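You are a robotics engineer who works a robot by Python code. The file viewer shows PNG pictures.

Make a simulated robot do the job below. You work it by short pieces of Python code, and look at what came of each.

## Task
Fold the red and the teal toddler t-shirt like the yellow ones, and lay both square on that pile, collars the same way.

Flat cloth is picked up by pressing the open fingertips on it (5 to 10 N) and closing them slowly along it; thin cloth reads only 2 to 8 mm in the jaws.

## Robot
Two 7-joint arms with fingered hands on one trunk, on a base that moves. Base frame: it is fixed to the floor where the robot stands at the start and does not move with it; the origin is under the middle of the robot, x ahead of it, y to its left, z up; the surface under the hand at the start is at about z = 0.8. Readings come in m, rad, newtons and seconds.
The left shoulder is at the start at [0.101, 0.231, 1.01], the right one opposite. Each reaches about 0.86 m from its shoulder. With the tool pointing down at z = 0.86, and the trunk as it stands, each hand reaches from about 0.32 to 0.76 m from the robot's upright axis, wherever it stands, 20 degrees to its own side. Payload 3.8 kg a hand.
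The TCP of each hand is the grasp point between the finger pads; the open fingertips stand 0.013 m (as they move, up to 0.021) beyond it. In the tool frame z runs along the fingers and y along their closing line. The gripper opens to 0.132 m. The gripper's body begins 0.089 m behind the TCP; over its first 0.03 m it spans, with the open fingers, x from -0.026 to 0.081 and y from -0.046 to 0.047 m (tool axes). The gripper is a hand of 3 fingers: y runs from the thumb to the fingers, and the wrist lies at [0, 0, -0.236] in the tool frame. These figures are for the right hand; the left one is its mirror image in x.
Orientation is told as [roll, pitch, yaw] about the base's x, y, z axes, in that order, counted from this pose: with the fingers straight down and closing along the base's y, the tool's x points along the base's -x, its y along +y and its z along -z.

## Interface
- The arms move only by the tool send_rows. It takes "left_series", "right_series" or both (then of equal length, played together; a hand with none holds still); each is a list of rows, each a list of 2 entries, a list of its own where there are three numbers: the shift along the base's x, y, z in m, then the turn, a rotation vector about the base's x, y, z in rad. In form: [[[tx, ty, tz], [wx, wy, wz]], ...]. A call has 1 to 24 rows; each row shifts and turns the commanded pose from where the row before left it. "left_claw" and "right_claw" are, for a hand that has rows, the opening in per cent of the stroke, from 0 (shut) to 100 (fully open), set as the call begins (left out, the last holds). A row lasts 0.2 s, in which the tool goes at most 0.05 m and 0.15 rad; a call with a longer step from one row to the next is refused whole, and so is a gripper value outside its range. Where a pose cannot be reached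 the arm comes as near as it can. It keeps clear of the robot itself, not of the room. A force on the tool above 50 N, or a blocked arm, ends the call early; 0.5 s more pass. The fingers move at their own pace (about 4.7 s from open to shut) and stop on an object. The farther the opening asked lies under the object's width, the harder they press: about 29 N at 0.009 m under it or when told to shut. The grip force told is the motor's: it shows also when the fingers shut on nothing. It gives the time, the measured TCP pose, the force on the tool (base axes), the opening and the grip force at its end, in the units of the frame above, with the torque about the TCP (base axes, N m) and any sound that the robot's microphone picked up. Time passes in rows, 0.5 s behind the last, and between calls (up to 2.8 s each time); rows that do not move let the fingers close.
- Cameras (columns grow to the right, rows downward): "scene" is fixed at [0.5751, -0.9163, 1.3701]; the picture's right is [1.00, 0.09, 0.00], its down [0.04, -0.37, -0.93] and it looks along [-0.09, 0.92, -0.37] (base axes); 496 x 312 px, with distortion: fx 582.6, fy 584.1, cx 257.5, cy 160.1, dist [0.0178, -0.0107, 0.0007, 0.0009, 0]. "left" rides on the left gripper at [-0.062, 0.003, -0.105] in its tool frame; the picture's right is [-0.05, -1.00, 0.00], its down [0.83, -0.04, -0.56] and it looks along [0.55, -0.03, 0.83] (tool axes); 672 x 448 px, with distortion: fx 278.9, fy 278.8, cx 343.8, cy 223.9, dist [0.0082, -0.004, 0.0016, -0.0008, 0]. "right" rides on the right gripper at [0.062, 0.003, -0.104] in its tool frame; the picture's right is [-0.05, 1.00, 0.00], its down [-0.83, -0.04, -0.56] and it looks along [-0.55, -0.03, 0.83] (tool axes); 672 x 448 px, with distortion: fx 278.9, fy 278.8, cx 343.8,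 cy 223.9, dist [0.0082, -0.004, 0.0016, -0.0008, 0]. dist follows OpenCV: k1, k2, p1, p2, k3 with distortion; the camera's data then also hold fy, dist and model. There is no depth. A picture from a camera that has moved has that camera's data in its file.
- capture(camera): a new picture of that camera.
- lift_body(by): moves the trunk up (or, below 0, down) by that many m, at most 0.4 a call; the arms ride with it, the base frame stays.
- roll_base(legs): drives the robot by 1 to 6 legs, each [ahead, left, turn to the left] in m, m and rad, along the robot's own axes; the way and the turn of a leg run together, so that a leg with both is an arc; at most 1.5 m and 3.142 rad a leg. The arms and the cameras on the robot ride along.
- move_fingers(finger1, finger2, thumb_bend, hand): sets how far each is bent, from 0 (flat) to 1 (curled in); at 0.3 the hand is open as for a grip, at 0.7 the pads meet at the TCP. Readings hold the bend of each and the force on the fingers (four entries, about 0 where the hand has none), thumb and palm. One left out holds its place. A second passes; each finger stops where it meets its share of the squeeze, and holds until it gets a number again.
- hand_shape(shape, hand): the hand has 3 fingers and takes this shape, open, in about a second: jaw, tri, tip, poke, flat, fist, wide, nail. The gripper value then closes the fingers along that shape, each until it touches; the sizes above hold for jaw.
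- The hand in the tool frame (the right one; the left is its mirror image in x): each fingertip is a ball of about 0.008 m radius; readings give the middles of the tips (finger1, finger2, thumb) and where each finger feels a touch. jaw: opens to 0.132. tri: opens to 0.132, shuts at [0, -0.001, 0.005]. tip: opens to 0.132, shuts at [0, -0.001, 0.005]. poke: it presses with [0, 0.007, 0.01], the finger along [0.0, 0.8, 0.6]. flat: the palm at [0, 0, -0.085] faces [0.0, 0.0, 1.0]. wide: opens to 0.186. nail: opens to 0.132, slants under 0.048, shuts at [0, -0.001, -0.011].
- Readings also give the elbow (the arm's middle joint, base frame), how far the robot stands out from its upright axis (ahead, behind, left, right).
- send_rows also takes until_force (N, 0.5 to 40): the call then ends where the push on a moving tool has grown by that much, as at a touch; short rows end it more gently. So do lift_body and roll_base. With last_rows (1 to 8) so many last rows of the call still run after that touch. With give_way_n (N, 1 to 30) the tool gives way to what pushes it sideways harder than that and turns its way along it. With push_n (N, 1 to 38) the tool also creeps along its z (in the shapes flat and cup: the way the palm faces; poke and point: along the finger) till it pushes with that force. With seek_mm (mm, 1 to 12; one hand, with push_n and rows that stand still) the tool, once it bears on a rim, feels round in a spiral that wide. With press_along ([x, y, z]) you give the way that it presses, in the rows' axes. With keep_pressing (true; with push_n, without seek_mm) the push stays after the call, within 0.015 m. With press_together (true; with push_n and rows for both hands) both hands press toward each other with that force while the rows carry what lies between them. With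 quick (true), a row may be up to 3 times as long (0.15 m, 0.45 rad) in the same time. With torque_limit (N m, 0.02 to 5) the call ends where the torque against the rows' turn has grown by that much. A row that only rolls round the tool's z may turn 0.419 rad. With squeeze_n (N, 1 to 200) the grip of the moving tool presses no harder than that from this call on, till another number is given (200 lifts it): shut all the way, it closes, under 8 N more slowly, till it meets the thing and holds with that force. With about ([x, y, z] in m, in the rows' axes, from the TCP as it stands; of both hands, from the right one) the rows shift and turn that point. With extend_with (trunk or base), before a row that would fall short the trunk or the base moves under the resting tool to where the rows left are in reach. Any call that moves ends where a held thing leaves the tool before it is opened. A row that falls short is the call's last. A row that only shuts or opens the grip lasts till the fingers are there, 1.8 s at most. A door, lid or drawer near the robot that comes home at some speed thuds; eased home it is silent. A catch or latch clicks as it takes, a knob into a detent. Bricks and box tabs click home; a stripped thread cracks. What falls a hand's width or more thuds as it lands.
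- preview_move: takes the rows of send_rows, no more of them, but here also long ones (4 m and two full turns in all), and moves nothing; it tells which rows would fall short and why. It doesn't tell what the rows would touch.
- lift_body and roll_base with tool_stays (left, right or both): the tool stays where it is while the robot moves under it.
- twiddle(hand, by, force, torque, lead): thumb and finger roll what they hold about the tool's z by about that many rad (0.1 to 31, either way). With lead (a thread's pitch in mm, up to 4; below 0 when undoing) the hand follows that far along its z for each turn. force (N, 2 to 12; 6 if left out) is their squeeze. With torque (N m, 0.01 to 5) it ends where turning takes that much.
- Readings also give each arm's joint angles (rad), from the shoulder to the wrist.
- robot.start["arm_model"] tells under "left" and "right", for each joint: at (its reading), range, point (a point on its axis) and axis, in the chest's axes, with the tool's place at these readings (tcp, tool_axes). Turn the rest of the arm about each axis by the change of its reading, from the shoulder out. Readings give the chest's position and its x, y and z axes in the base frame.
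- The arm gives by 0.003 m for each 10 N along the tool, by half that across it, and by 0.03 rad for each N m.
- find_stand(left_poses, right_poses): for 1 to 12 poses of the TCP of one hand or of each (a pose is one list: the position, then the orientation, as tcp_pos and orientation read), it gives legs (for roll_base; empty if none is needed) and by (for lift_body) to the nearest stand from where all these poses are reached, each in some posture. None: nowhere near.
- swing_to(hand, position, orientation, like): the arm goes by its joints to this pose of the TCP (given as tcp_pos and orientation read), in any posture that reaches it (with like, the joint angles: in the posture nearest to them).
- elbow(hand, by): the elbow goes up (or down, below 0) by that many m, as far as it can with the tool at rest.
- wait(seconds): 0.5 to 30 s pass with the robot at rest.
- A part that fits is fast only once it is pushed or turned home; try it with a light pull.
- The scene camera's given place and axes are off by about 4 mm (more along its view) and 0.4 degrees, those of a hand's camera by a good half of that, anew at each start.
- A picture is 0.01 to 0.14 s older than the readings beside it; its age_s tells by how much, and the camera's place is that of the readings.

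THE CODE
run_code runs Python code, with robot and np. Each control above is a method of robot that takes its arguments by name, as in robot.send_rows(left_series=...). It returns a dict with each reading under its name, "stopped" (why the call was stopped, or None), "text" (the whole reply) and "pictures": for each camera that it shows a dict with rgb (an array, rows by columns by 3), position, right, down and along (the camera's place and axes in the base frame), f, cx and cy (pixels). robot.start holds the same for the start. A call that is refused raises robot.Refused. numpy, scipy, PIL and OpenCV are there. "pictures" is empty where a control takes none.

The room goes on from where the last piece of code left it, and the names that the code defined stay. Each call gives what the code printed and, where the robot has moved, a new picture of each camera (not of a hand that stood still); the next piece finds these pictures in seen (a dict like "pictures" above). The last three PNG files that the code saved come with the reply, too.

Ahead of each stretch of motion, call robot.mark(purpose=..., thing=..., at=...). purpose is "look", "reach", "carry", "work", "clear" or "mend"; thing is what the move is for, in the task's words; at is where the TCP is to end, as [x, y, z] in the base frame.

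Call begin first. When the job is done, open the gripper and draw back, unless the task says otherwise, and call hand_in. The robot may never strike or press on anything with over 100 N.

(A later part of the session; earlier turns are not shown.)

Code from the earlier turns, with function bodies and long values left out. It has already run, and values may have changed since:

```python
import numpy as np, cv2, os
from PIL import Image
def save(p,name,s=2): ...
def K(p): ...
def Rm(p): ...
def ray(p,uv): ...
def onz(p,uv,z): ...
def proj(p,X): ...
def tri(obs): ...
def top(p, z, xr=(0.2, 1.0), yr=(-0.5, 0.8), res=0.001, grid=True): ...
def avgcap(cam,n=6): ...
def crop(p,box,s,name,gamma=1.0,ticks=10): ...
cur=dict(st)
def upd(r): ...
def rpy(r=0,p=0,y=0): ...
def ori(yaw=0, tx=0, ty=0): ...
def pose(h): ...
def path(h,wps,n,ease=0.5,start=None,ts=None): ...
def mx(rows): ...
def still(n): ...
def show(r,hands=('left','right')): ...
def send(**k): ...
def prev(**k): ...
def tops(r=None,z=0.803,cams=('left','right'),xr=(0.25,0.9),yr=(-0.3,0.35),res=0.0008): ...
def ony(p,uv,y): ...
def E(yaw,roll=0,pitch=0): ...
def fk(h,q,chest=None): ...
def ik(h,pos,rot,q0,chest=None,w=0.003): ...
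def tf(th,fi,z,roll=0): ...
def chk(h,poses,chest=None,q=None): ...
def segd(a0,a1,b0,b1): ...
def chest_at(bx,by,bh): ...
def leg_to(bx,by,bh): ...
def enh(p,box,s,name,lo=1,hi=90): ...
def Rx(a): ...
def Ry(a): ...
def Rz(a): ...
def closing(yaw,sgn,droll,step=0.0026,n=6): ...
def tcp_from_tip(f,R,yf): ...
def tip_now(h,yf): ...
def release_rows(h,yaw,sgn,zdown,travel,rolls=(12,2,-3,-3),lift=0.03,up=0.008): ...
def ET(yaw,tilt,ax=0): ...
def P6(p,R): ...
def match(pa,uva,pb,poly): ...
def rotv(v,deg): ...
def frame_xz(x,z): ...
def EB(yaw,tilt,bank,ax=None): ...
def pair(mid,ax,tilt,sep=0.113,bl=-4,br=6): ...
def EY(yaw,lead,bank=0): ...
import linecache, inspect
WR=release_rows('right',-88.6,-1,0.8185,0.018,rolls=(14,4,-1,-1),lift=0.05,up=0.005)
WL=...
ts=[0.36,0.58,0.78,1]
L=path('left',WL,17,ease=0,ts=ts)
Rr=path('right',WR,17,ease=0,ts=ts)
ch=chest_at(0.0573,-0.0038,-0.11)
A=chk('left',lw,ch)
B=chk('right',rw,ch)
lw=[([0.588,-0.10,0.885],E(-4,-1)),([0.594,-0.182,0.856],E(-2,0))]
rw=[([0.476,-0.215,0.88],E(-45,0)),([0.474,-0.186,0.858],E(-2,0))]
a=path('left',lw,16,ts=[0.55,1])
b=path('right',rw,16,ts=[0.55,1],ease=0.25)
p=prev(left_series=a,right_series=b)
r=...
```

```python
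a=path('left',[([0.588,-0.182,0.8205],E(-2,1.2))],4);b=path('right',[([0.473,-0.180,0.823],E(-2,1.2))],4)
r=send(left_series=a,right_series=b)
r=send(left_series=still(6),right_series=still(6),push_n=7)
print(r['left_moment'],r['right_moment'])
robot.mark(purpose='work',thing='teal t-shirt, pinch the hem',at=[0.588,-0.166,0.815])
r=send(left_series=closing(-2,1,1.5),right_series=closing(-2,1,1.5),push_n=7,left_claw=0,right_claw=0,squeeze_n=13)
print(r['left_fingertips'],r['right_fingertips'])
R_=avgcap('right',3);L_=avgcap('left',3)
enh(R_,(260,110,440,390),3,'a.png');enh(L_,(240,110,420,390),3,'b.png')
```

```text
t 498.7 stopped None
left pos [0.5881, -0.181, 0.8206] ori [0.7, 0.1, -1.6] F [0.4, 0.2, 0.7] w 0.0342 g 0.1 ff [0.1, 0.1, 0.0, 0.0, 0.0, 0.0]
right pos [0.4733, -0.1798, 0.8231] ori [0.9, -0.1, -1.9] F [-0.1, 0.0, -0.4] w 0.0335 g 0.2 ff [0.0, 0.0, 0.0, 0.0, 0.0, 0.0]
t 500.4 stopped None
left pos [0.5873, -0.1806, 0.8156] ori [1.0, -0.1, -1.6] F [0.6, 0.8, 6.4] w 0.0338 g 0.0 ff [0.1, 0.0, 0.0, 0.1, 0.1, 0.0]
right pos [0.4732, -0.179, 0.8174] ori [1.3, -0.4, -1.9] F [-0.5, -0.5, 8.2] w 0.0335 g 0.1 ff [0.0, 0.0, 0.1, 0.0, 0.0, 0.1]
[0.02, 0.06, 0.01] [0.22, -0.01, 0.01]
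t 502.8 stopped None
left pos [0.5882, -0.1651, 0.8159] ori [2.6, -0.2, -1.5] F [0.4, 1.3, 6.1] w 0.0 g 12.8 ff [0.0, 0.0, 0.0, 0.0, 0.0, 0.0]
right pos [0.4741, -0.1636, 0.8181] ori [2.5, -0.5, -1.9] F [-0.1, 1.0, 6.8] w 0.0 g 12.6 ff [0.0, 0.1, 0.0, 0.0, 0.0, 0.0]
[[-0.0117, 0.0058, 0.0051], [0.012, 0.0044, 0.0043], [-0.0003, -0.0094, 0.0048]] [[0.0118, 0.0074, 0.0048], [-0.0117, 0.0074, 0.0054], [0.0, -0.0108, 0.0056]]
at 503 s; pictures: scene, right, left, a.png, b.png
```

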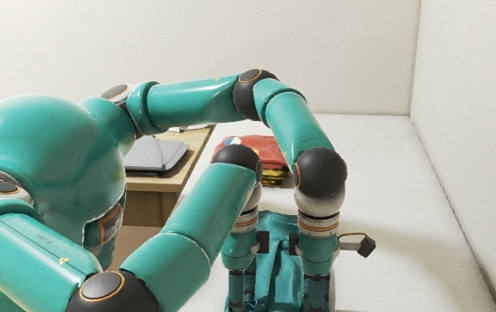

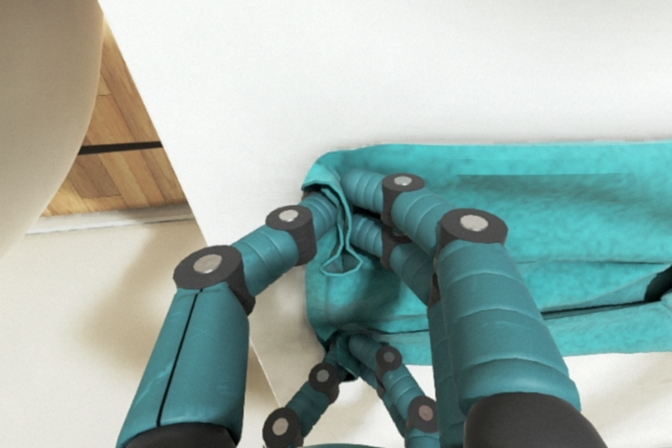

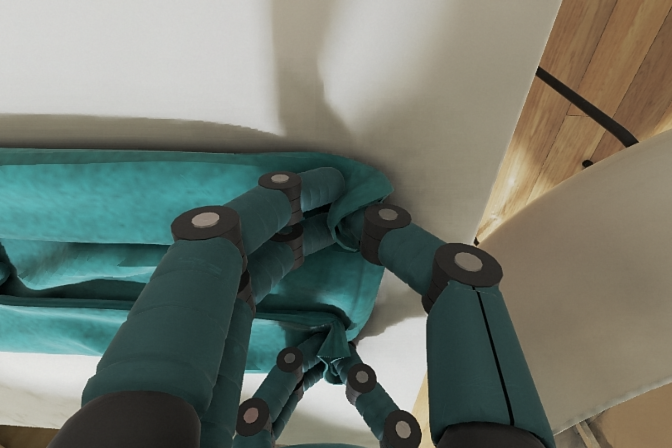

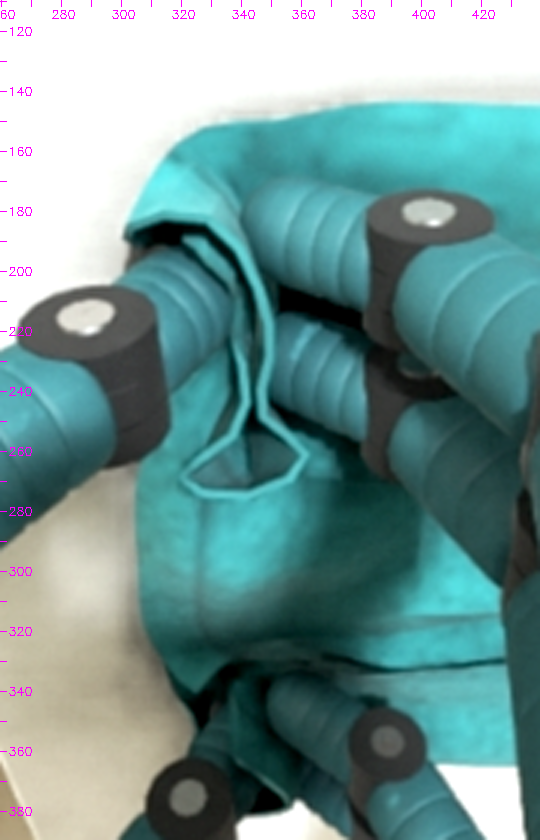

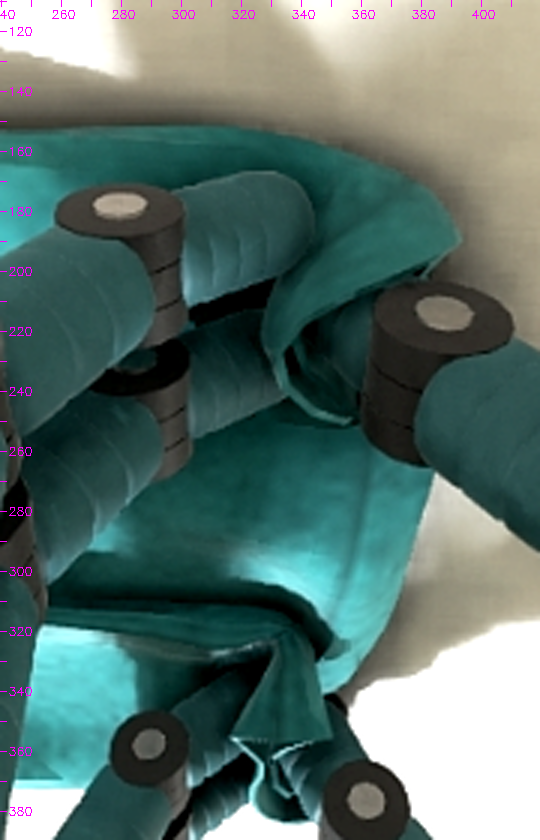

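```python
ts=[0.25,0.5,0.75,1]
lw=[([0.590,-0.118,0.91],E(-2,-3)),([0.592,-0.012,0.95],E(-1.5,-8)),([0.594,0.098,0.912],E(-1,-13)),([0.595,0.144,0.846],E(-1,-16))]
rw=[([0.476,-0.116,0.912],E(-2,-3)),([0.478,-0.010,0.952],E(-1.5,-8)),([0.480,0.100,0.914],E(-1,-13)),([0.481,0.147,0.848],E(-1,-16))]
A=chk('left',lw);B=chk('right',rw)
print([round(min(segd(a[i],a[j],b[k],b[l]) for i,j in((3,5),(5,6)) for k,l in((3,5),(5,6))),3) for a,b in zip(A,B)])
a=path('left',lw,24,ts=ts);b=path('right',rw,24,ts=ts)
print(mx(a),mx(b));p=prev(left_series=a,right_series=b)
if 'every row' in p['text']:
    robot.mark(purpose='work',thing='teal t-shirt, fold in half',at=[0.595,0.144,0.846])
    r=send(left_series=a,right_series=b);print(r['left_fingertips'],r['right_fingertips'],r['right_joint angles'])
    tops(z=0.812,xr=(0.38,0.68),yr=(-0.1,0.25),res=0.0004)
    ps2=avgcap('scene',6);enh(ps2,(220,170,360,290),7,'b.png')
```

```text
left [ 0.59  -0.118  0.91 ] q [ 2.53  0.6  -1.56  1.26 -1.12  1.52 -0.32] err 0.0000 sw 0.536 elbow [0.48 0.17 1.13]
left [ 0.592 -0.012  0.95 ] q [ 2.54  0.97 -1.51  1.55 -1.08  1.52 -0.36] err 0.0000 sw 0.485 elbow [0.47 0.29 1.15]
left [0.594 0.098 0.912] q [ 2.42  1.33 -1.52  1.79 -1.09  1.42 -0.51] err 0.0000 sw 0.435 elbow [0.43 0.4  1.12]
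left [0.595 0.144 0.846] q [ 2.28  1.48 -1.57  1.88 -1.14  1.26 -0.63] err 0.0000 sw 0.414 elbow [0.41 0.44 1.09]
right [ 0.476 -0.116  0.912] q [ 2.2   0.93 -1.04  1.96  1.87 -1.87 -0.06] err 0.0000 sw 0.395 elbow [ 0.42 -0.39  1.07]
right [ 0.478 -0.01   0.952] q [ 2.41  0.57 -1.11  1.62  1.89 -1.96  0.  ] err 0.0000 sw 0.470 elbow [ 0.44 -0.26  1.1 ]
right [0.48  0.1   0.914] q [ 2.48  0.19 -1.22  1.22  1.8  -1.94 -0.06] err 0.0000 sw 0.543 elbow [ 0.43 -0.14  1.09]
right [0.481 0.147 0.848] q [ 2.45 -0.03 -1.31  0.98  1.72 -1.88 -0.14] err 0.0000 sw 0.575 elbow [ 0.41 -0.08  1.06]
[np.float64(0.106), np.float64(0.103), np.float64(0.095), np.float64(0.087)]
(np.float64(0.0273), np.float64(0.019)) (np.float64(0.0272), np.float64(0.019))
every row is in reach
left fingertips at the last pose, as now bent (base frame): [[0.607, 0.147, 0.837], [0.583, 0.147, 0.837], [0.595, 0.134, 0.842]]
right fingertips at the last pose, as now bent (base frame): [[0.469, 0.152, 0.838], [0.493, 0.152, 0.838], [0.481, 0.135, 0.843]]
t 511.3 stopped None
left pos [0.5951, 0.1435, 0.8434] ori [-16.0, 0.0, -1.4] F [0.7, 0.5, 0.4] w 0.0 g 13.5 ff [0.0, 0.0, 0.0, 0.0, 0.0, 0.0]
right pos [0.4814, 0.1464, 0.8455] ori [-15.9, 0.1, -1.3] F [0.0, -1.5, -0.3] w 0.0 g 13.3 ff [0.0, 0.0, 0.1, 0.0, 0.0, 0.0]
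[[-0.0123, 0.0054, 0.0056], [0.012, 0.0044, 0.0043], [0.0003, -0.0075, 0.0048]] [[0.0118, 0.0074, 0.0048], [-0.0117, 0.0074, 0.0054], [0.0, -0.0108, 0.0056]] [2.534, -0.01, -1.468, 0.983, 1.888, -1.78, -0.152]
at 511 s; pictures: scene, right, left, top_left.png, top_right.png, b.png
```

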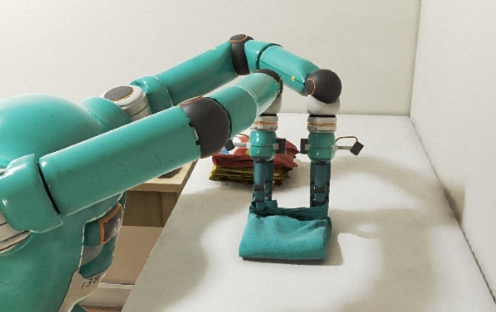

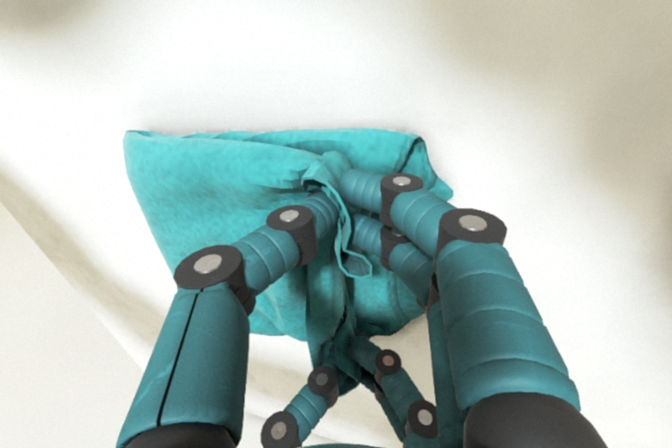

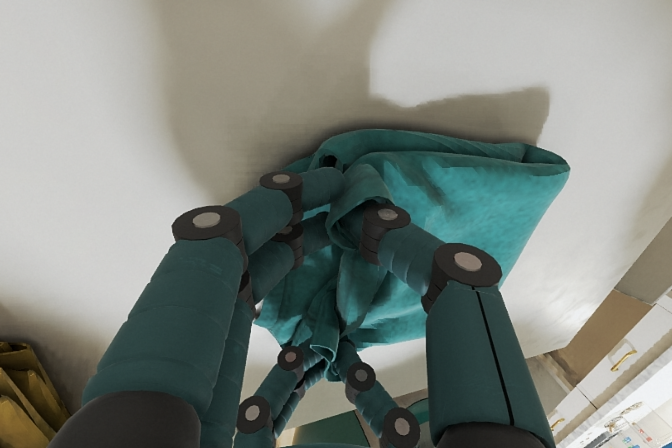

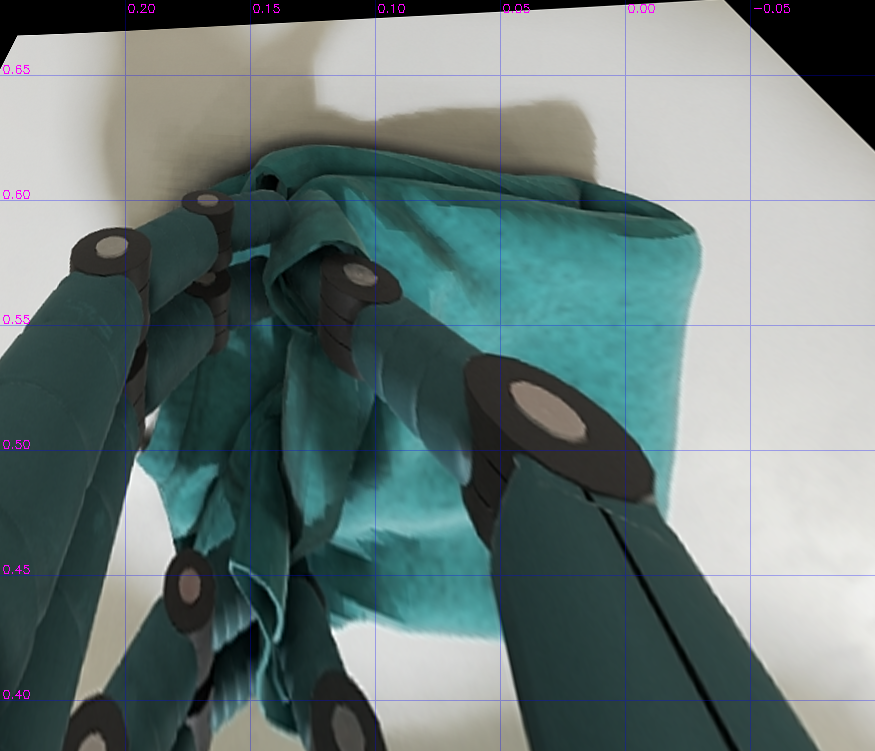

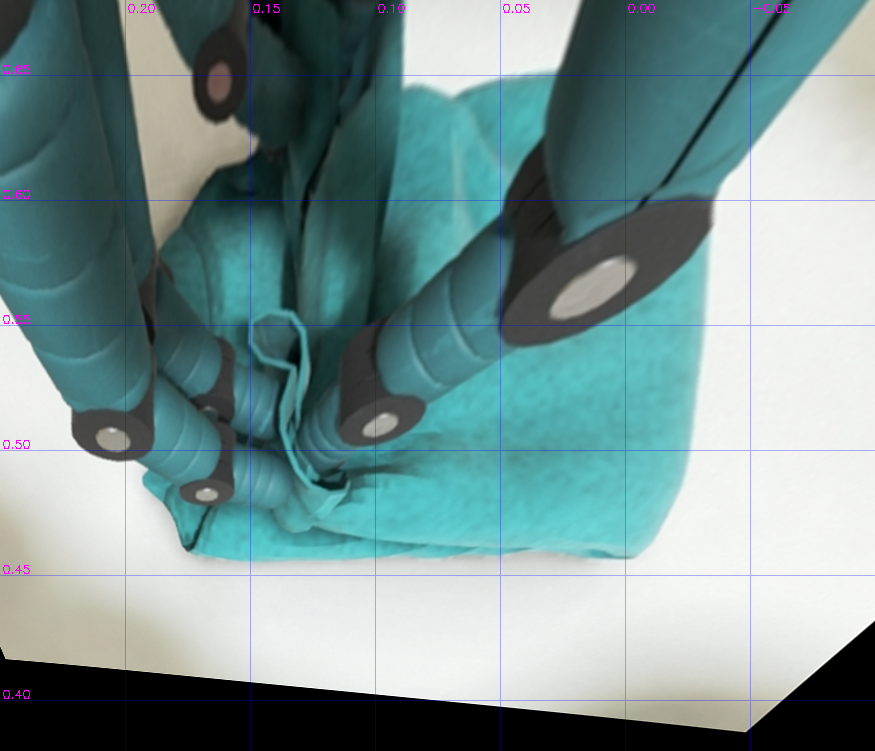

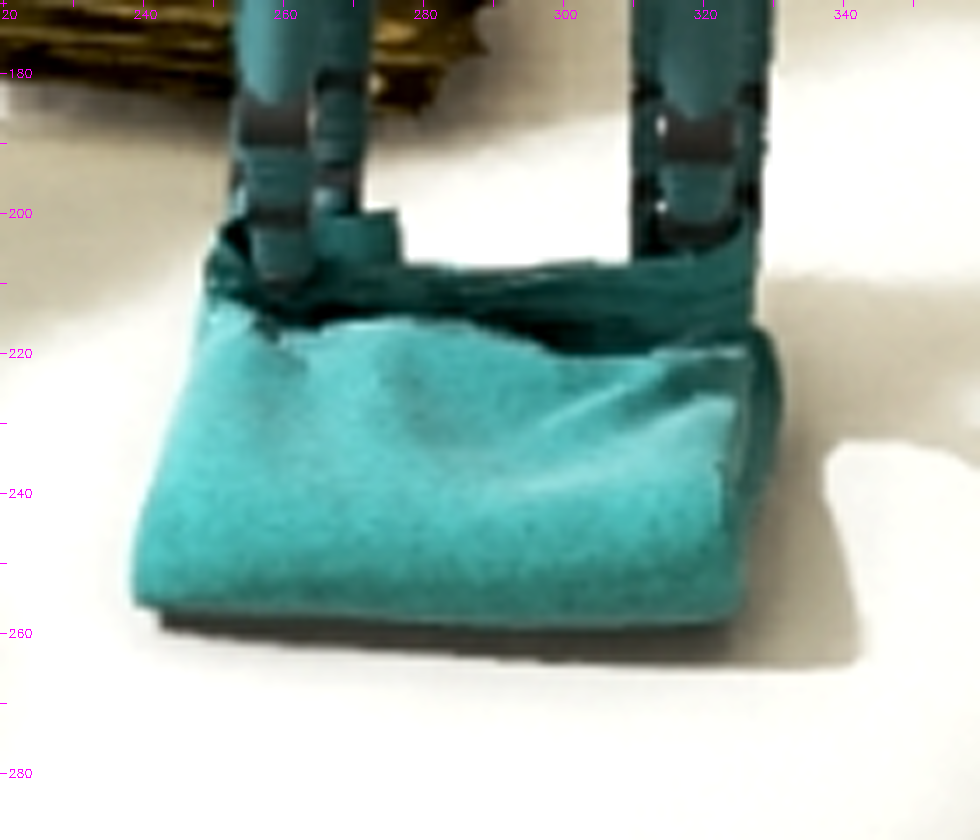

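```python
a=path('left',[([0.596,0.150,0.840],E(-1,-16))],2,ease=0);b=path('right',[([0.481,0.155,0.842],E(-1,-16))],2,ease=0)
r=send(left_series=a,right_series=b)
WL=release_rows('left',-1,-1,0.822,0.022,rolls=(10,2,-2,-2),lift=0.03,up=0.003)
WR=release_rows('right',-1,-1,0.825,0.022,rolls=(10,2,-2,-2),lift=0.03,up=0.003)
for w in WL+WR: print(np.round(w[0],4),np.round(w[1].as_euler('xyz',degrees=True),1))
chk('right',WR)
ts=[0.36,0.58,0.8,1]
L=path('left',WL,16,ease=0,ts=ts); Rr=path('right',WR,16,ease=0,ts=ts)
p=prev(left_series=L,right_series=Rr)
if 'every row' in p['text']:
    robot.mark(purpose='clear',thing='teal t-shirt, hem',at=np.round(WL[-1][0],3).tolist())
    r=send(left_series=L,right_series=Rr,left_claw=28,right_claw=28,squeeze_n=200)
    tops(z=0.815,xr=(0.38,0.68),yr=(-0.1,0.25),res=0.0004)
    ps2=avgcap('scene',6);enh(ps2,(220,170,360,290),7,'b.png')
```

```text
t 512.2 stopped None
left pos [0.596, 0.1503, 0.8397] ori [-16.0, 0.1, -0.9] F [0.8, 0.7, 0.2] w 0.0 g 13.5 ff [0.1, 0.0, 0.1, 0.0, 0.1, 0.0]
right pos [0.481, 0.155, 0.8416] ori [-16.4, 0.1, -0.9] F [0.2, -1.9, -0.5] w 0.0 g 13.3 ff [0.0, 0.0, 0.0, 0.0, 0.1, 0.0]
[0.5963 0.1687 0.8406] [-10.   0.  -1.]
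[0.5965 0.1796 0.8441] [-2.  0. -1.]
[0.5967 0.188  0.8279] [ 2.  0. -1.]
[0.5967 0.19   0.8579] [ 2.  0. -1.]
[0.4813 0.1734 0.8426] [-10.   0.  -1.]
[0.4815 0.1842 0.8461] [-2.  0. -1.]
[0.4817 0.1927 0.8309] [ 2.  0. -1.]
[0.4817 0.1947 0.8609] [ 2.  0. -1.]
right [0.481 0.173 0.843] q [ 2.52 -0.03 -1.44  0.96  1.87 -1.7  -0.15] err 0.0000 sw 0.577 elbow [ 0.4  -0.07  1.08]
right [0.482 0.184 0.846] q [ 2.49  0.06 -1.39  1.09  1.85 -1.59 -0.1 ] err 0.0000 sw 0.561 elbow [ 0.42 -0.1   1.08]
right [0.482 0.193 0.831] q [ 2.45  0.08 -1.39  1.15  1.82 -1.5  -0.08] err 0.0000 sw 0.552 elbow [ 0.43 -0.11  1.07]
right [0.482 0.195 0.861] q [ 2.5   0.08 -1.36  1.11  1.85 -1.55 -0.1 ] err 0.0000 sw 0.558 elbow [ 0.42 -0.11  1.08]
every row is in reach
left fingertips at the last pose, as now bent (base frame): [[0.609, 0.195, 0.853], [0.585, 0.195, 0.853], [0.597, 0.182, 0.853]]
right fingertips at the last pose, as now bent (base frame): [[0.47, 0.202, 0.856], [0.494, 0.202, 0.856], [0.481, 0.185, 0.855]]
t 516.0 stopped None
left pos [0.5971, 0.1898, 0.8581] ori [1.8, 0.1, -1.1] F [0.7, 0.3, -0.1] w 0.0374 g 0.0 ff [0.1, 0.0, 0.0, 0.0, 0.0, 0.0]
right pos [0.4813, 0.1945, 0.8605] ori [2.1, 0.1, -1.1] F [0.0, -0.1, -0.7] w 0.0371 g 0.1 ff [0.0, 0.0, 0.0, 0.0, 0.1, 0.0]
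at 516 s; pictures: scene, right, left, top_left.png, top_right.png, b.png
```

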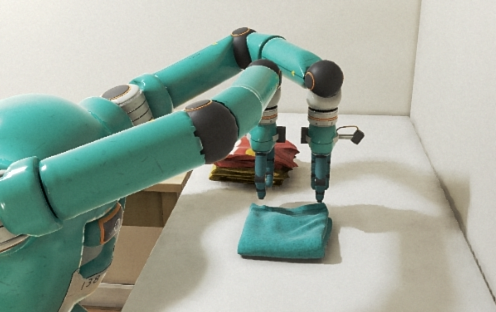

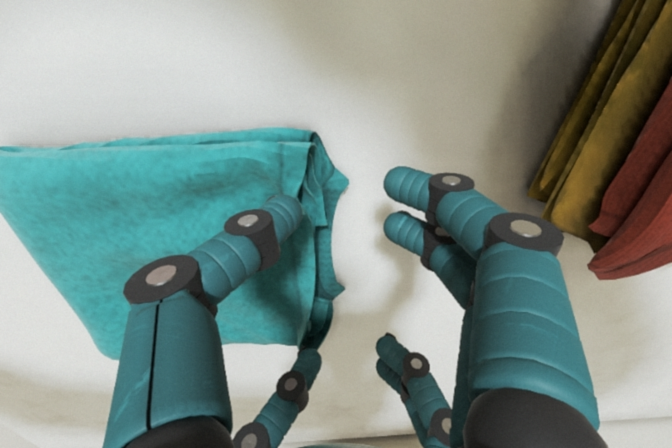

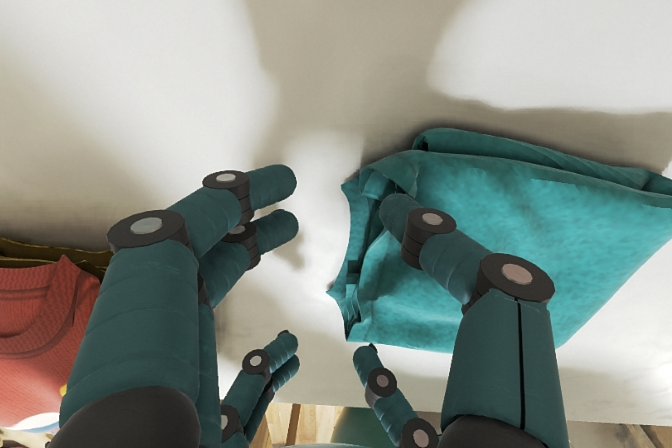

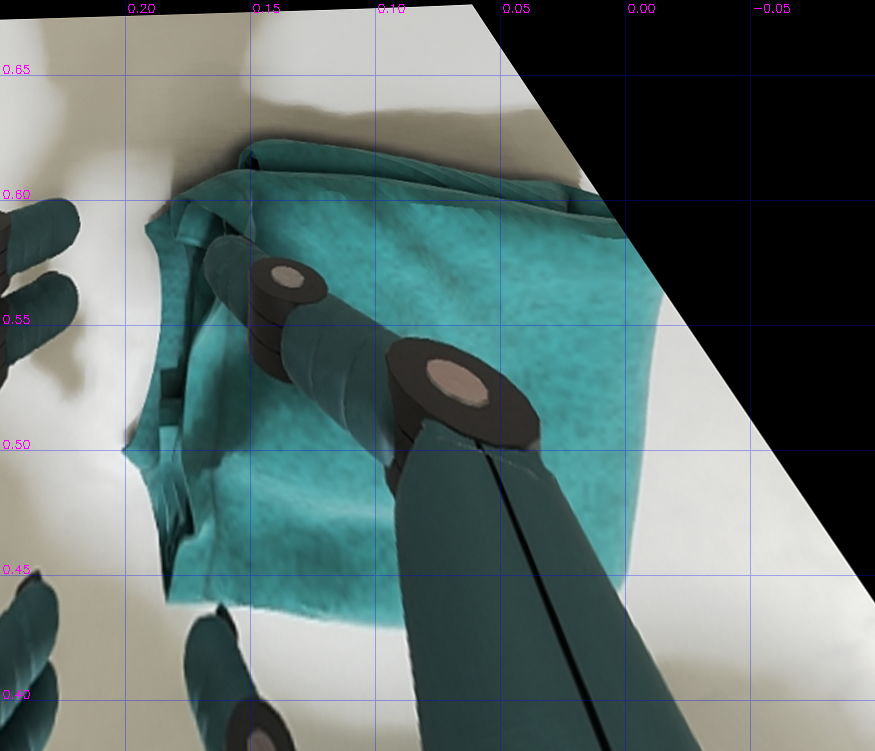

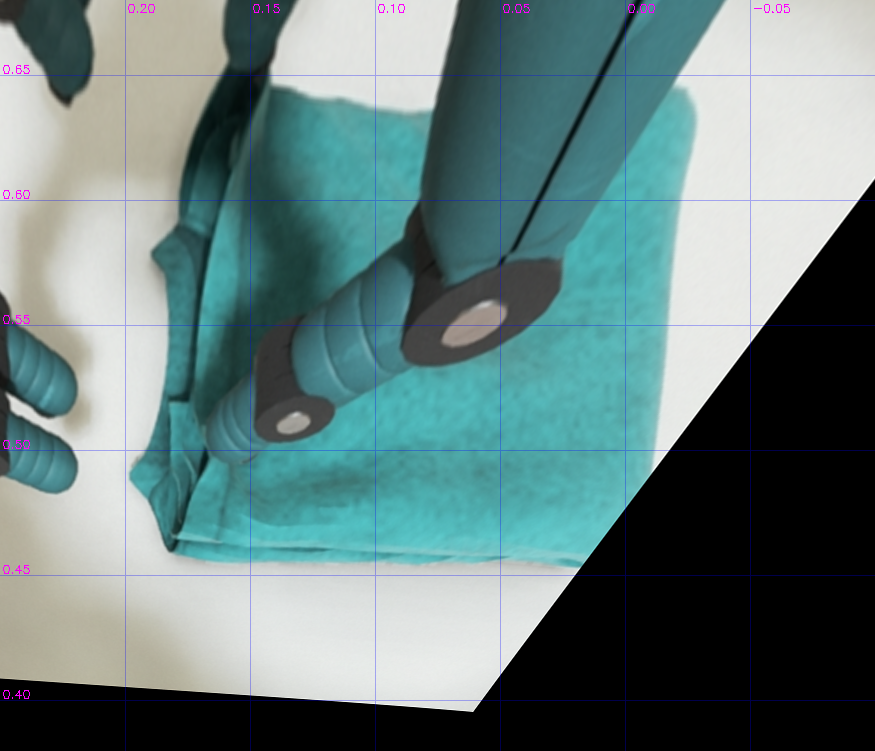

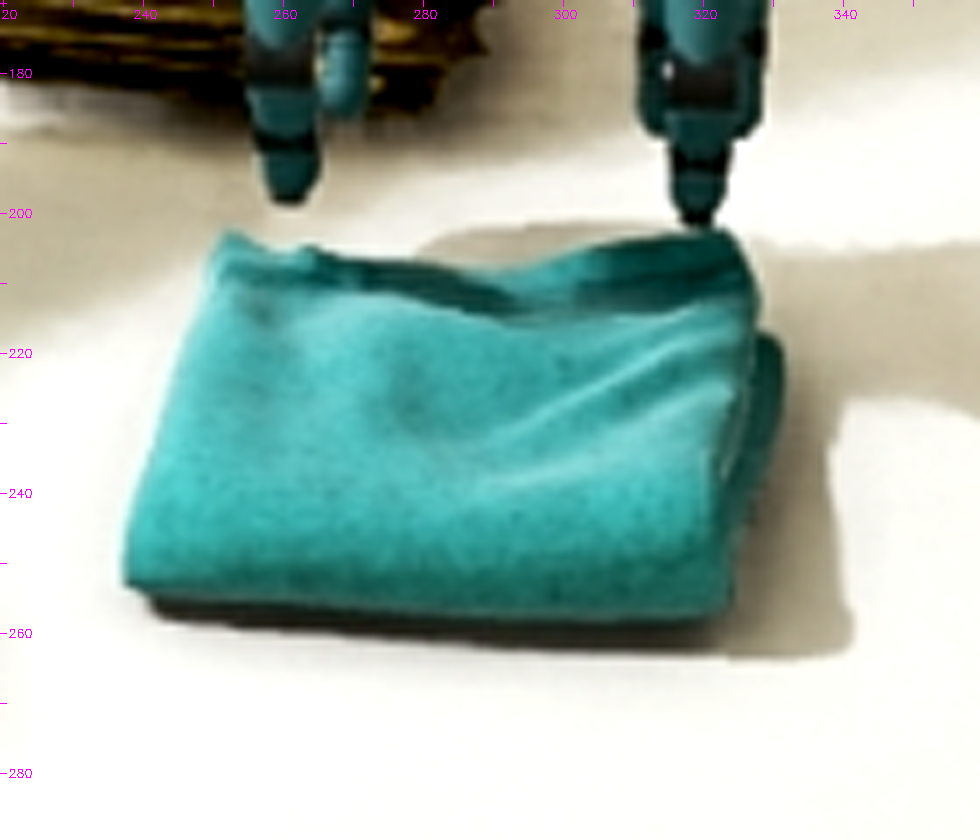

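```python
def seqchk(W,ch=None,ql=None,qr=None,sep=0.118,verbose=True):
    ql=np.array(cur['left_joint angles']) if ql is None else ql; qr=np.array(cur['right_joint angles']) if qr is None else qr
    for w in W:
        m,ax,t,bl,br=w
        (pl_,Rl),(pr_,Rr_)=pair(m,ax,t,sep,bl,br)
        ql,el=ik('left',pl_,Rl,ql,ch); qr,er=ik('right',pr_,Rr_,qr,ch)
        A=fk('left',ql,ch)[2];B=fk('right',qr,ch)[2]
        A=list(A)+[pl_];B=list(B)+[pr_]
        dd=min(segd(A[i],A[j],B[k],B[l]) for i,j in((3,5),(5,6),(6,7)) for k,l in((3,5),(5,6),(6,7)))
        if verbose: print(w,'L',ql.round(2),'%.4f sw %.2f'%(el,np.linalg.norm(A[5]-A[1])),'| R',qr.round(2),'%.4f sw %.2f'%(er,np.linalg.norm(B[5]-B[1])),'d %.3f'%dd)
    return ql,qr
W1=[([0.533,0.165,0.817],-90,0,0,0),([0.533,0.135,0.90],-88,10,0,0),([0.525,0.115,1.0],-68,10,-2,3),([0.505,0.15,1.085],-33,12,-3,6)]
ql,qr=seqchk(W1)
for B_ in [(0.04,0.045,0.4),(0.04,0.045,0.5)]:
    print(B_)
    ch=chest_at(*B_)
    W2=[([0.35,0.41,1.085],-4,12,-3,6),([0.35,0.41,1.045],-4,5,-3,6),([0.42,0.405,1.0],-4,-5,-3,6),([0.49,0.40,0.945],-4,-10,-3,6),([0.52,0.397,0.895],-4,-12,-3,6),([0.56,0.395,0.885],-4,0,-3,6)]
    seqchk(W2,ch,ql,qr)
print(cur['stands out'])
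```

```text
([0.533, 0.165, 0.817], -90, 0, 0, 0) L [ 2.3   1.37 -1.62  1.9  -1.32  1.42 -0.47] 0.0000 sw 0.41 | R [ 2.43  0.15 -1.41  1.29  1.81 -1.5  -0.04] 0.0000 sw 0.53 d 0.100
([0.533, 0.135, 0.9], -88, 10, 0, 0) L [ 2.39  1.41 -1.52  1.84 -1.14  1.46 -0.49] 0.0000 sw 0.42 | R [ 2.58  0.15 -1.37  1.17  1.92 -1.77 -0.14] 0.0000 sw 0.55 d 0.099
([0.525, 0.115, 1.0], -68, 10, -2, 3) L [ 2.59  1.4  -1.49  1.73 -1.03  1.65 -0.13] 0.0000 sw 0.45 | R [ 2.69  0.32 -1.24  1.29  1.93 -1.88 -0.45] 0.0000 sw 0.53 d 0.118
([0.505, 0.15, 1.085], -33, 12, -3, 6) L [ 2.81  1.55 -1.46  1.76 -1.    1.84  0.47] 0.0000 sw 0.44 | R [ 2.79  0.35 -1.12  1.21  1.87 -1.93 -1.1 ] 0.0000 sw 0.54 d 0.118
(0.04, 0.045, 0.4)
([0.35, 0.41, 1.085], -4, 12, -3, 6) L [ 2.81  1.59 -1.46  1.76 -1.01  1.87  0.43] 0.0000 sw 0.44 | R [ 2.82  0.29 -1.13  1.12  1.86 -1.92 -1.12] 0.0000 sw 0.56 d 0.118
([0.35, 0.41, 1.045], -4, 5, -3, 6) L [ 2.74  1.57 -1.51  1.79 -1.    1.86  0.43] 0.0000 sw 0.43 | R [ 2.7   0.33 -1.11  1.23  1.89 -1.85 -1.07] 0.0000 sw 0.54 d 0.118
([0.42, 0.405, 1.0], -4, -5, -3, 6) L [ 2.62  1.31 -1.59  1.53 -1.04  1.87  0.35] 0.0000 sw 0.49 | R [ 2.51  0.43 -1.11  1.2   1.89 -1.79 -1.24] 0.0000 sw 0.54 d 0.118
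([0.49, 0.4, 0.945], -4, -10, -3, 6) L [ 2.49  1.06 -1.63  1.22 -1.09  1.84  0.23] 0.0000 sw 0.54 | R [ 2.38  0.47 -1.13  1.1   1.86 -1.75 -1.46] 0.0000 sw 0.56 d 0.118
([0.52, 0.397, 0.895], -4, -12, -3, 6) L [ 2.41  0.94 -1.66  1.08 -1.12  1.8   0.17] 0.0000 sw 0.56 | R [ 2.28  0.48 -1.16  1.06  1.83 -1.7  -1.55] 0.0000 sw 0.57 d 0.118
([0.56, 0.395, 0.885], -4, 0, -3, 6) L [ 2.38  0.98 -1.63  1.15 -1.18  1.59  0.19] 0.0000 sw 0.55 | R [ 2.31  0.5  -1.24  1.1   1.69 -1.65 -1.55] 0.0000 sw 0.56 d 0.118
(0.04, 0.045, 0.5)
([0.35, 0.41, 1.085], -4, 12, -3, 6) L [ 2.78  1.46 -1.46  1.69 -1.    1.81  0.38] 0.0000 sw 0.46 | R [ 2.78  0.4  -1.14  1.24  1.88 -1.95 -1.02] 0.0000 sw 0.54 d 0.118
([0.35, 0.41, 1.045], -4, 5, -3, 6) L [ 2.72  1.43 -1.5   1.71 -1.    1.82  0.38] 0.0000 sw 0.45 | R [ 2.67  0.44 -1.11  1.35  1.91 -1.86 -0.98] 0.0000 sw 0.52 d 0.118
([0.42, 0.405, 1.0], -4, -5, -3, 6) L [ 2.61  1.14 -1.58  1.41 -1.04  1.85  0.29] 0.0000 sw 0.51 | R [ 2.47  0.57 -1.1   1.34  1.91 -1.79 -1.15] 0.0000 sw 0.52 d 0.118
([0.49, 0.4, 0.945], -4, -10, -3, 6) L [ 2.5   0.87 -1.63  1.06 -1.09  1.85  0.15] 0.0000 sw 0.56 | R [ 2.33  0.64 -1.12  1.26  1.87 -1.75 -1.36] 0.0000 sw 0.54 d 0.118
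([0.52, 0.397, 0.895], -4, -12, -3, 6) L [ 2.41  0.74 -1.65  0.88 -1.12  1.82  0.08] 0.0000 sw 0.59 | R [ 2.23  0.66 -1.14  1.23  1.84 -1.69 -1.46] 0.0000 sw 0.54 d 0.118
([0.56, 0.395, 0.885], -4, 0, -3, 6) L [ 2.39  0.78 -1.62  0.96 -1.17  1.61  0.11] 0.0000 sw 0.58 | R [ 2.26  0.67 -1.22  1.27  1.69 -1.66 -1.45] 0.0000 sw 0.53 d 0.118
[0.6, 0.29, 0.54, 0.31]
at 516 s; pictures: none, as the robot has not moved
```

```python
robot.mark(purpose='reach',thing='teal t-shirt, both shoulders',at=[0.592,0.170,0.819])
a=path('left',[([0.593,0.174,0.853],E(-1,-3)),([0.592,0.170,0.8245],E(-1,-6))],7,ts=[0.45,1]);b=path('right',[([0.474,0.181,0.855],E(-1,-3)),([0.472,0.177,0.827],E(-1,-6))],7,ts=[0.45,1])
r=send(left_series=a,right_series=b,left_claw=32,right_claw=32)
m0=(r['left_moment'],r['right_moment'])
r=send(left_series=still(6),right_series=still(6),push_n=7)
print(m0,r['left_moment'],r['right_moment'],r.get('left_touch'),r.get('right_touch'),r['left_fingertips'],r['right_fingertips'])
R_=avgcap('right',4);L_=avgcap('left',4)
enh(R_,(220,90,460,330),4,'a.png');enh(L_,(230,90,470,330),4,'b.png')
```

```text
t 518.3 stopped None
left pos [0.5917, 0.1705, 0.8239] ori [-5.7, -0.2, -1.0] F [0.5, 0.5, 0.8] w 0.0428 g 0.0 ff [0.0, 0.0, 0.1, 0.0, 0.0, 0.0]
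right pos [0.4723, 0.1767, 0.8274] ori [-5.8, -0.3, -1.2] F [0.0, -0.9, -0.3] w 0.0425 g 0.3 ff [0.0, 0.0, 0.0, 0.0, 0.0, 0.1]
t 520.0 stopped None
left pos [0.5914, 0.1692, 0.8168] ori [-6.0, -0.3, -1.0] F [0.7, 1.1, 4.1] w 0.0421 g 0.1 ff [0.1, 0.2, 0.1, 0.0, 0.0, 0.0]
right pos [0.4718, 0.1761, 0.8193] ori [-5.8, -0.3, -1.2] F [0.6, -0.2, 6.5] w 0.0418 g 0.1 ff [1.3, 0.2, 0.0, 0.0, 0.0, 0.0]
([-0.06, 0.1, 0.01], [0.13, 0.01, 0.0]) [-0.2, 0.08, 0.0] [-0.02, 0.02, -0.01] None [[0.0127, 0.029, 0.0143], [-0.0095, 0.0276, 0.0137], None] [[-0.0118, 0.0287, 0.0039], [0.0128, 0.0284, 0.0053], [-0.0003, -0.0298, 0.0037]] [[0.0114, 0.0288, 0.004], [-0.0122, 0.0289, 0.0046], [0.0006, -0.0308, 0.0044]]
at 520 s; pictures: scene, right, left, a.png, b.png
```

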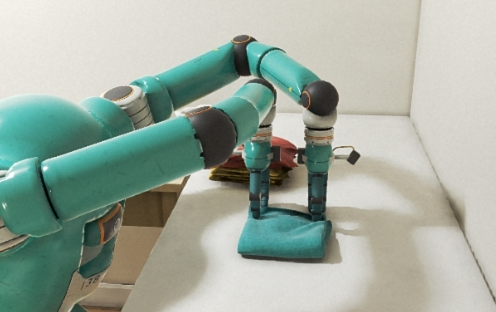

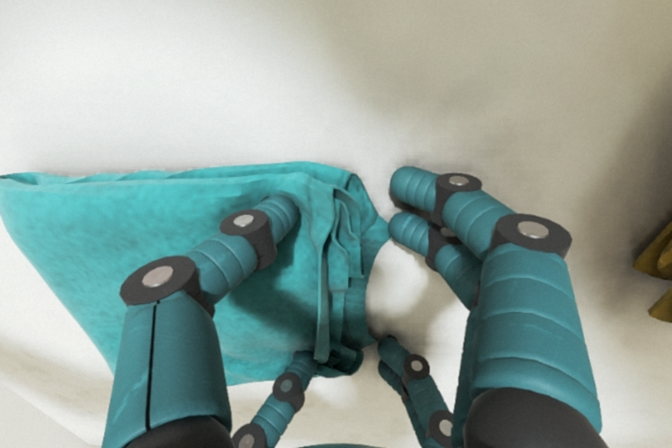

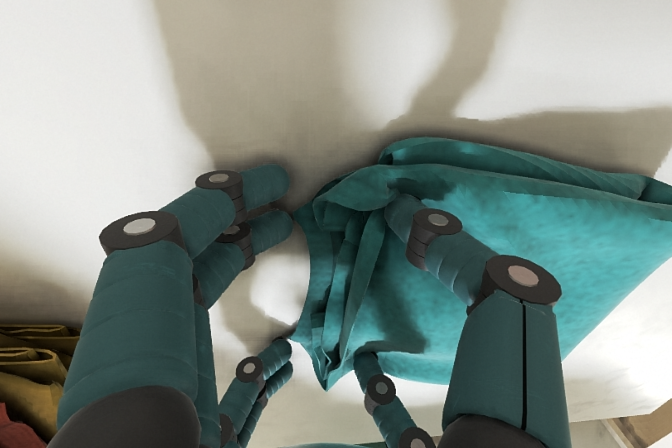

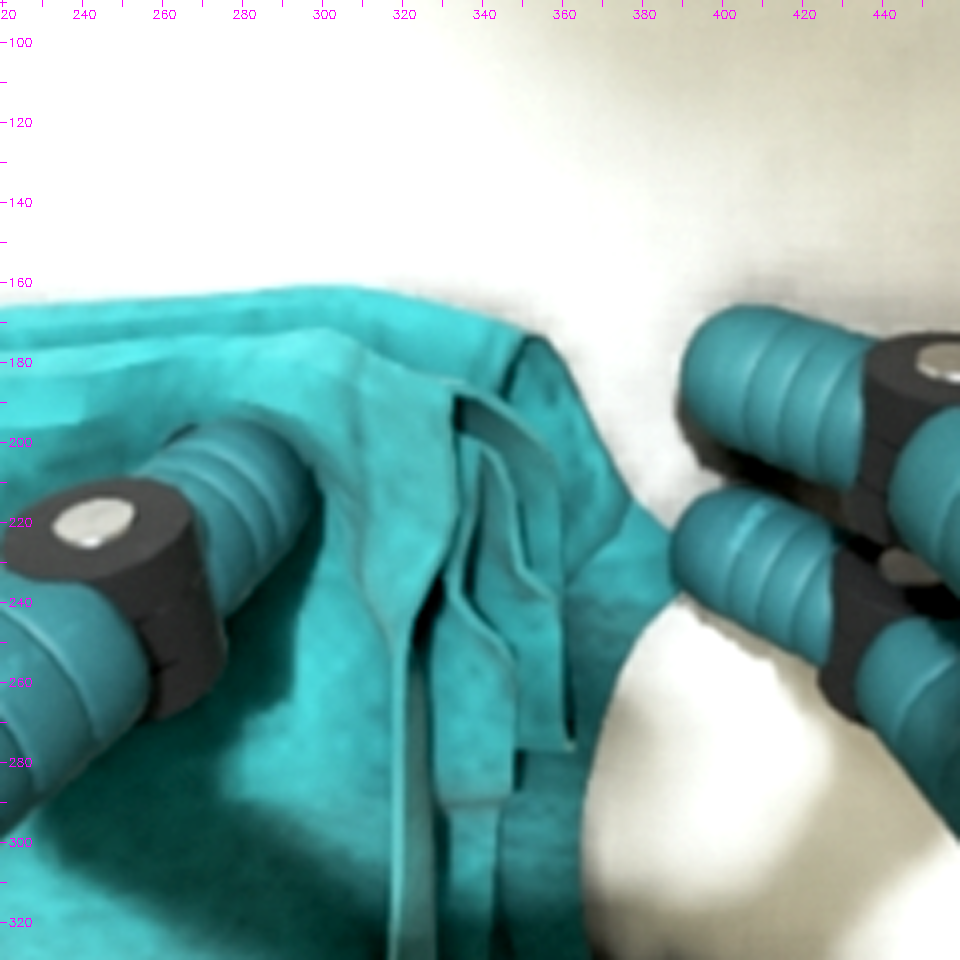

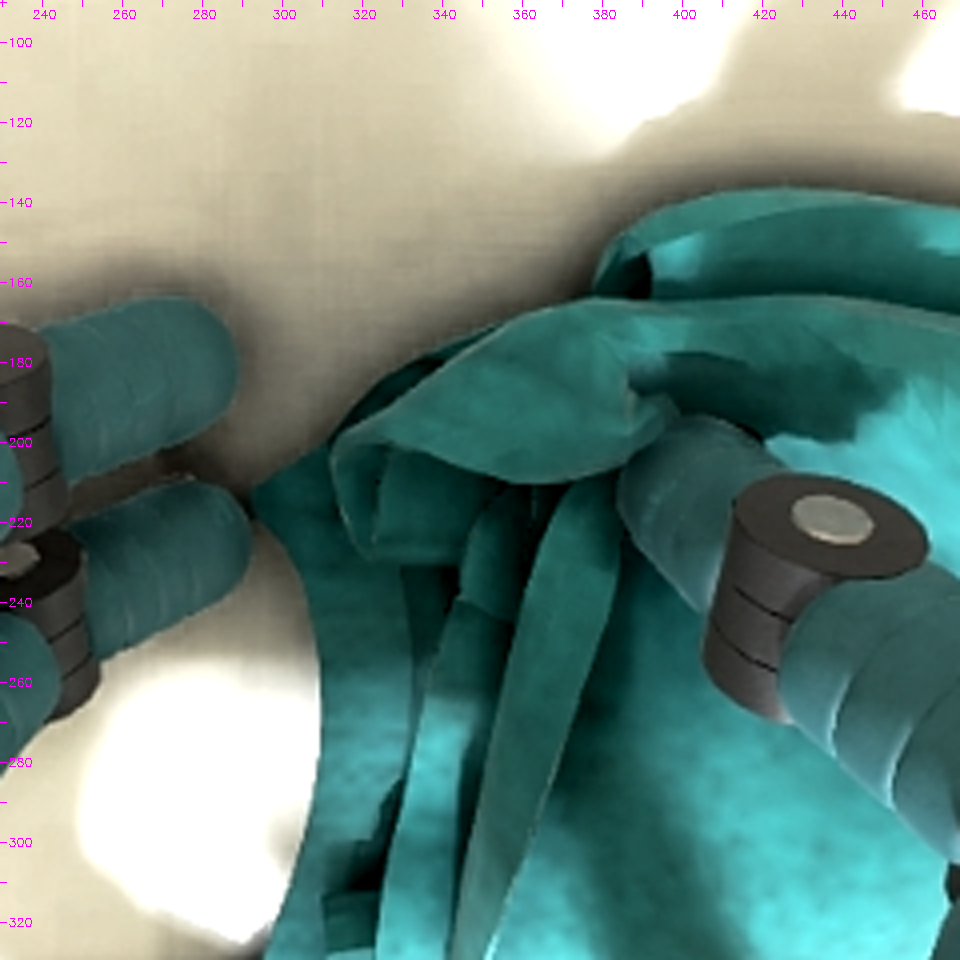

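```python
a=[[[0,0,-0.0008],[np.radians(-1.8),0,0]]]*2+still(2);b=[[[0,0,-0.0005],[np.radians(-1.3),0,0]]]*2+still(2)
r=send(left_series=a,right_series=b,push_n=7)
print(m0,r['left_moment'],r['right_moment'],r['text'].count('touch'))
print([l for l in r['text'].split('\n') if 'touch' in l])
```

```text
t 522.8 stopped None
left pos [0.5917, 0.17, 0.8177] ori [-9.0, -0.5, -1.0] F [0.5, 2.3, 7.6] w 0.0421 g 0.1 ff [3.8, 2.9, 0.1, 0.1, 0.0, 0.0]
right pos [0.4718, 0.1777, 0.8204] ori [-8.1, -0.4, -1.0] F [1.3, 0.2, 8.3] w 0.0425 g 0.0 ff [3.2, 4.7, 0.0, 0.0, 0.0, 0.1]
([-0.06, 0.1, 0.01], [0.13, 0.01, 0.0]) [0.16, 0.08, -0.01] [0.35, 0.02, -0.02] 2
['left_touch: [[-0.0078, 0.0289, 0.0145], [0.0153, 0.0292, 0.0136], -]', 'right_touch: [[0.0123, 0.0281, 0.0143], [-0.0103, 0.0285, 0.0138], -]']
at 523 s; pictures: scene, left
```

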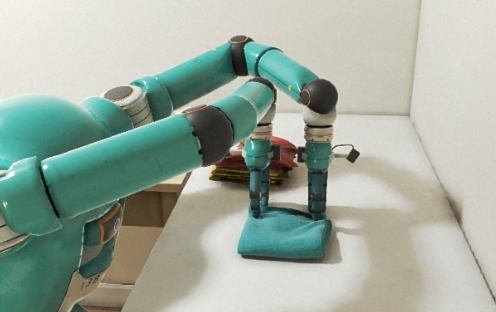

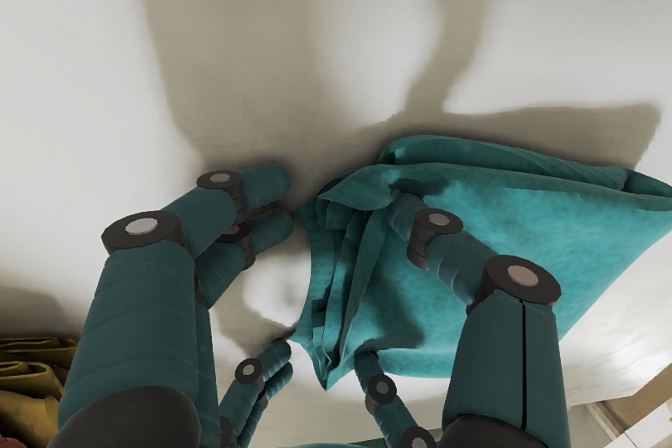

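```python
robot.mark(purpose='work',thing='teal t-shirt, grip shoulders and hem',at=[0.592,0.151,0.817])
a=[[[0,-0.0027,0],[0,0,0]]]*2+[[[0,-0.0027,0],[np.radians(-0.7),0,0]]]*5+still(3)
r=send(left_series=a,right_series=a,push_n=7,left_claw=0,right_claw=0,squeeze_n=16)
print(r['left_fingertips'],r['right_fingertips'])
R_=avgcap('right',4);L_=avgcap('left',4);ps2=avgcap('scene',6)
enh(R_,(220,90,460,400),3,'a.png');enh(L_,(230,90,470,400),3,'b.png');enh(ps2,(220,170,360,290),7,'c.png')
```

```text
t 525.3 stopped None
left pos [0.5911, 0.1507, 0.817] ori [-13.3, -0.3, -1.1] F [0.2, 1.6, 4.8] w 0.0 g 14.9 ff [0.0, 0.1, 0.0, 0.0, 0.1, 0.0]
right pos [0.472, 0.1576, 0.8191] ori [-12.1, -0.4, -1.0] F [0.9, -0.2, 7.6] w 0.0018 g 16.2 ff [0.1, 0.1, 0.0, 0.0, 0.0, 0.0]
[[-0.0129, 0.0035, 0.0066], [0.0123, 0.0049, 0.0068], [-0.0003, -0.0184, 0.0047]] [[0.0117, 0.0043, 0.0053], [-0.0123, 0.0047, 0.0054], [0.0006, -0.0154, 0.0043]]
at 526 s; pictures: scene, right, left, a.png, b.png, c.png
```

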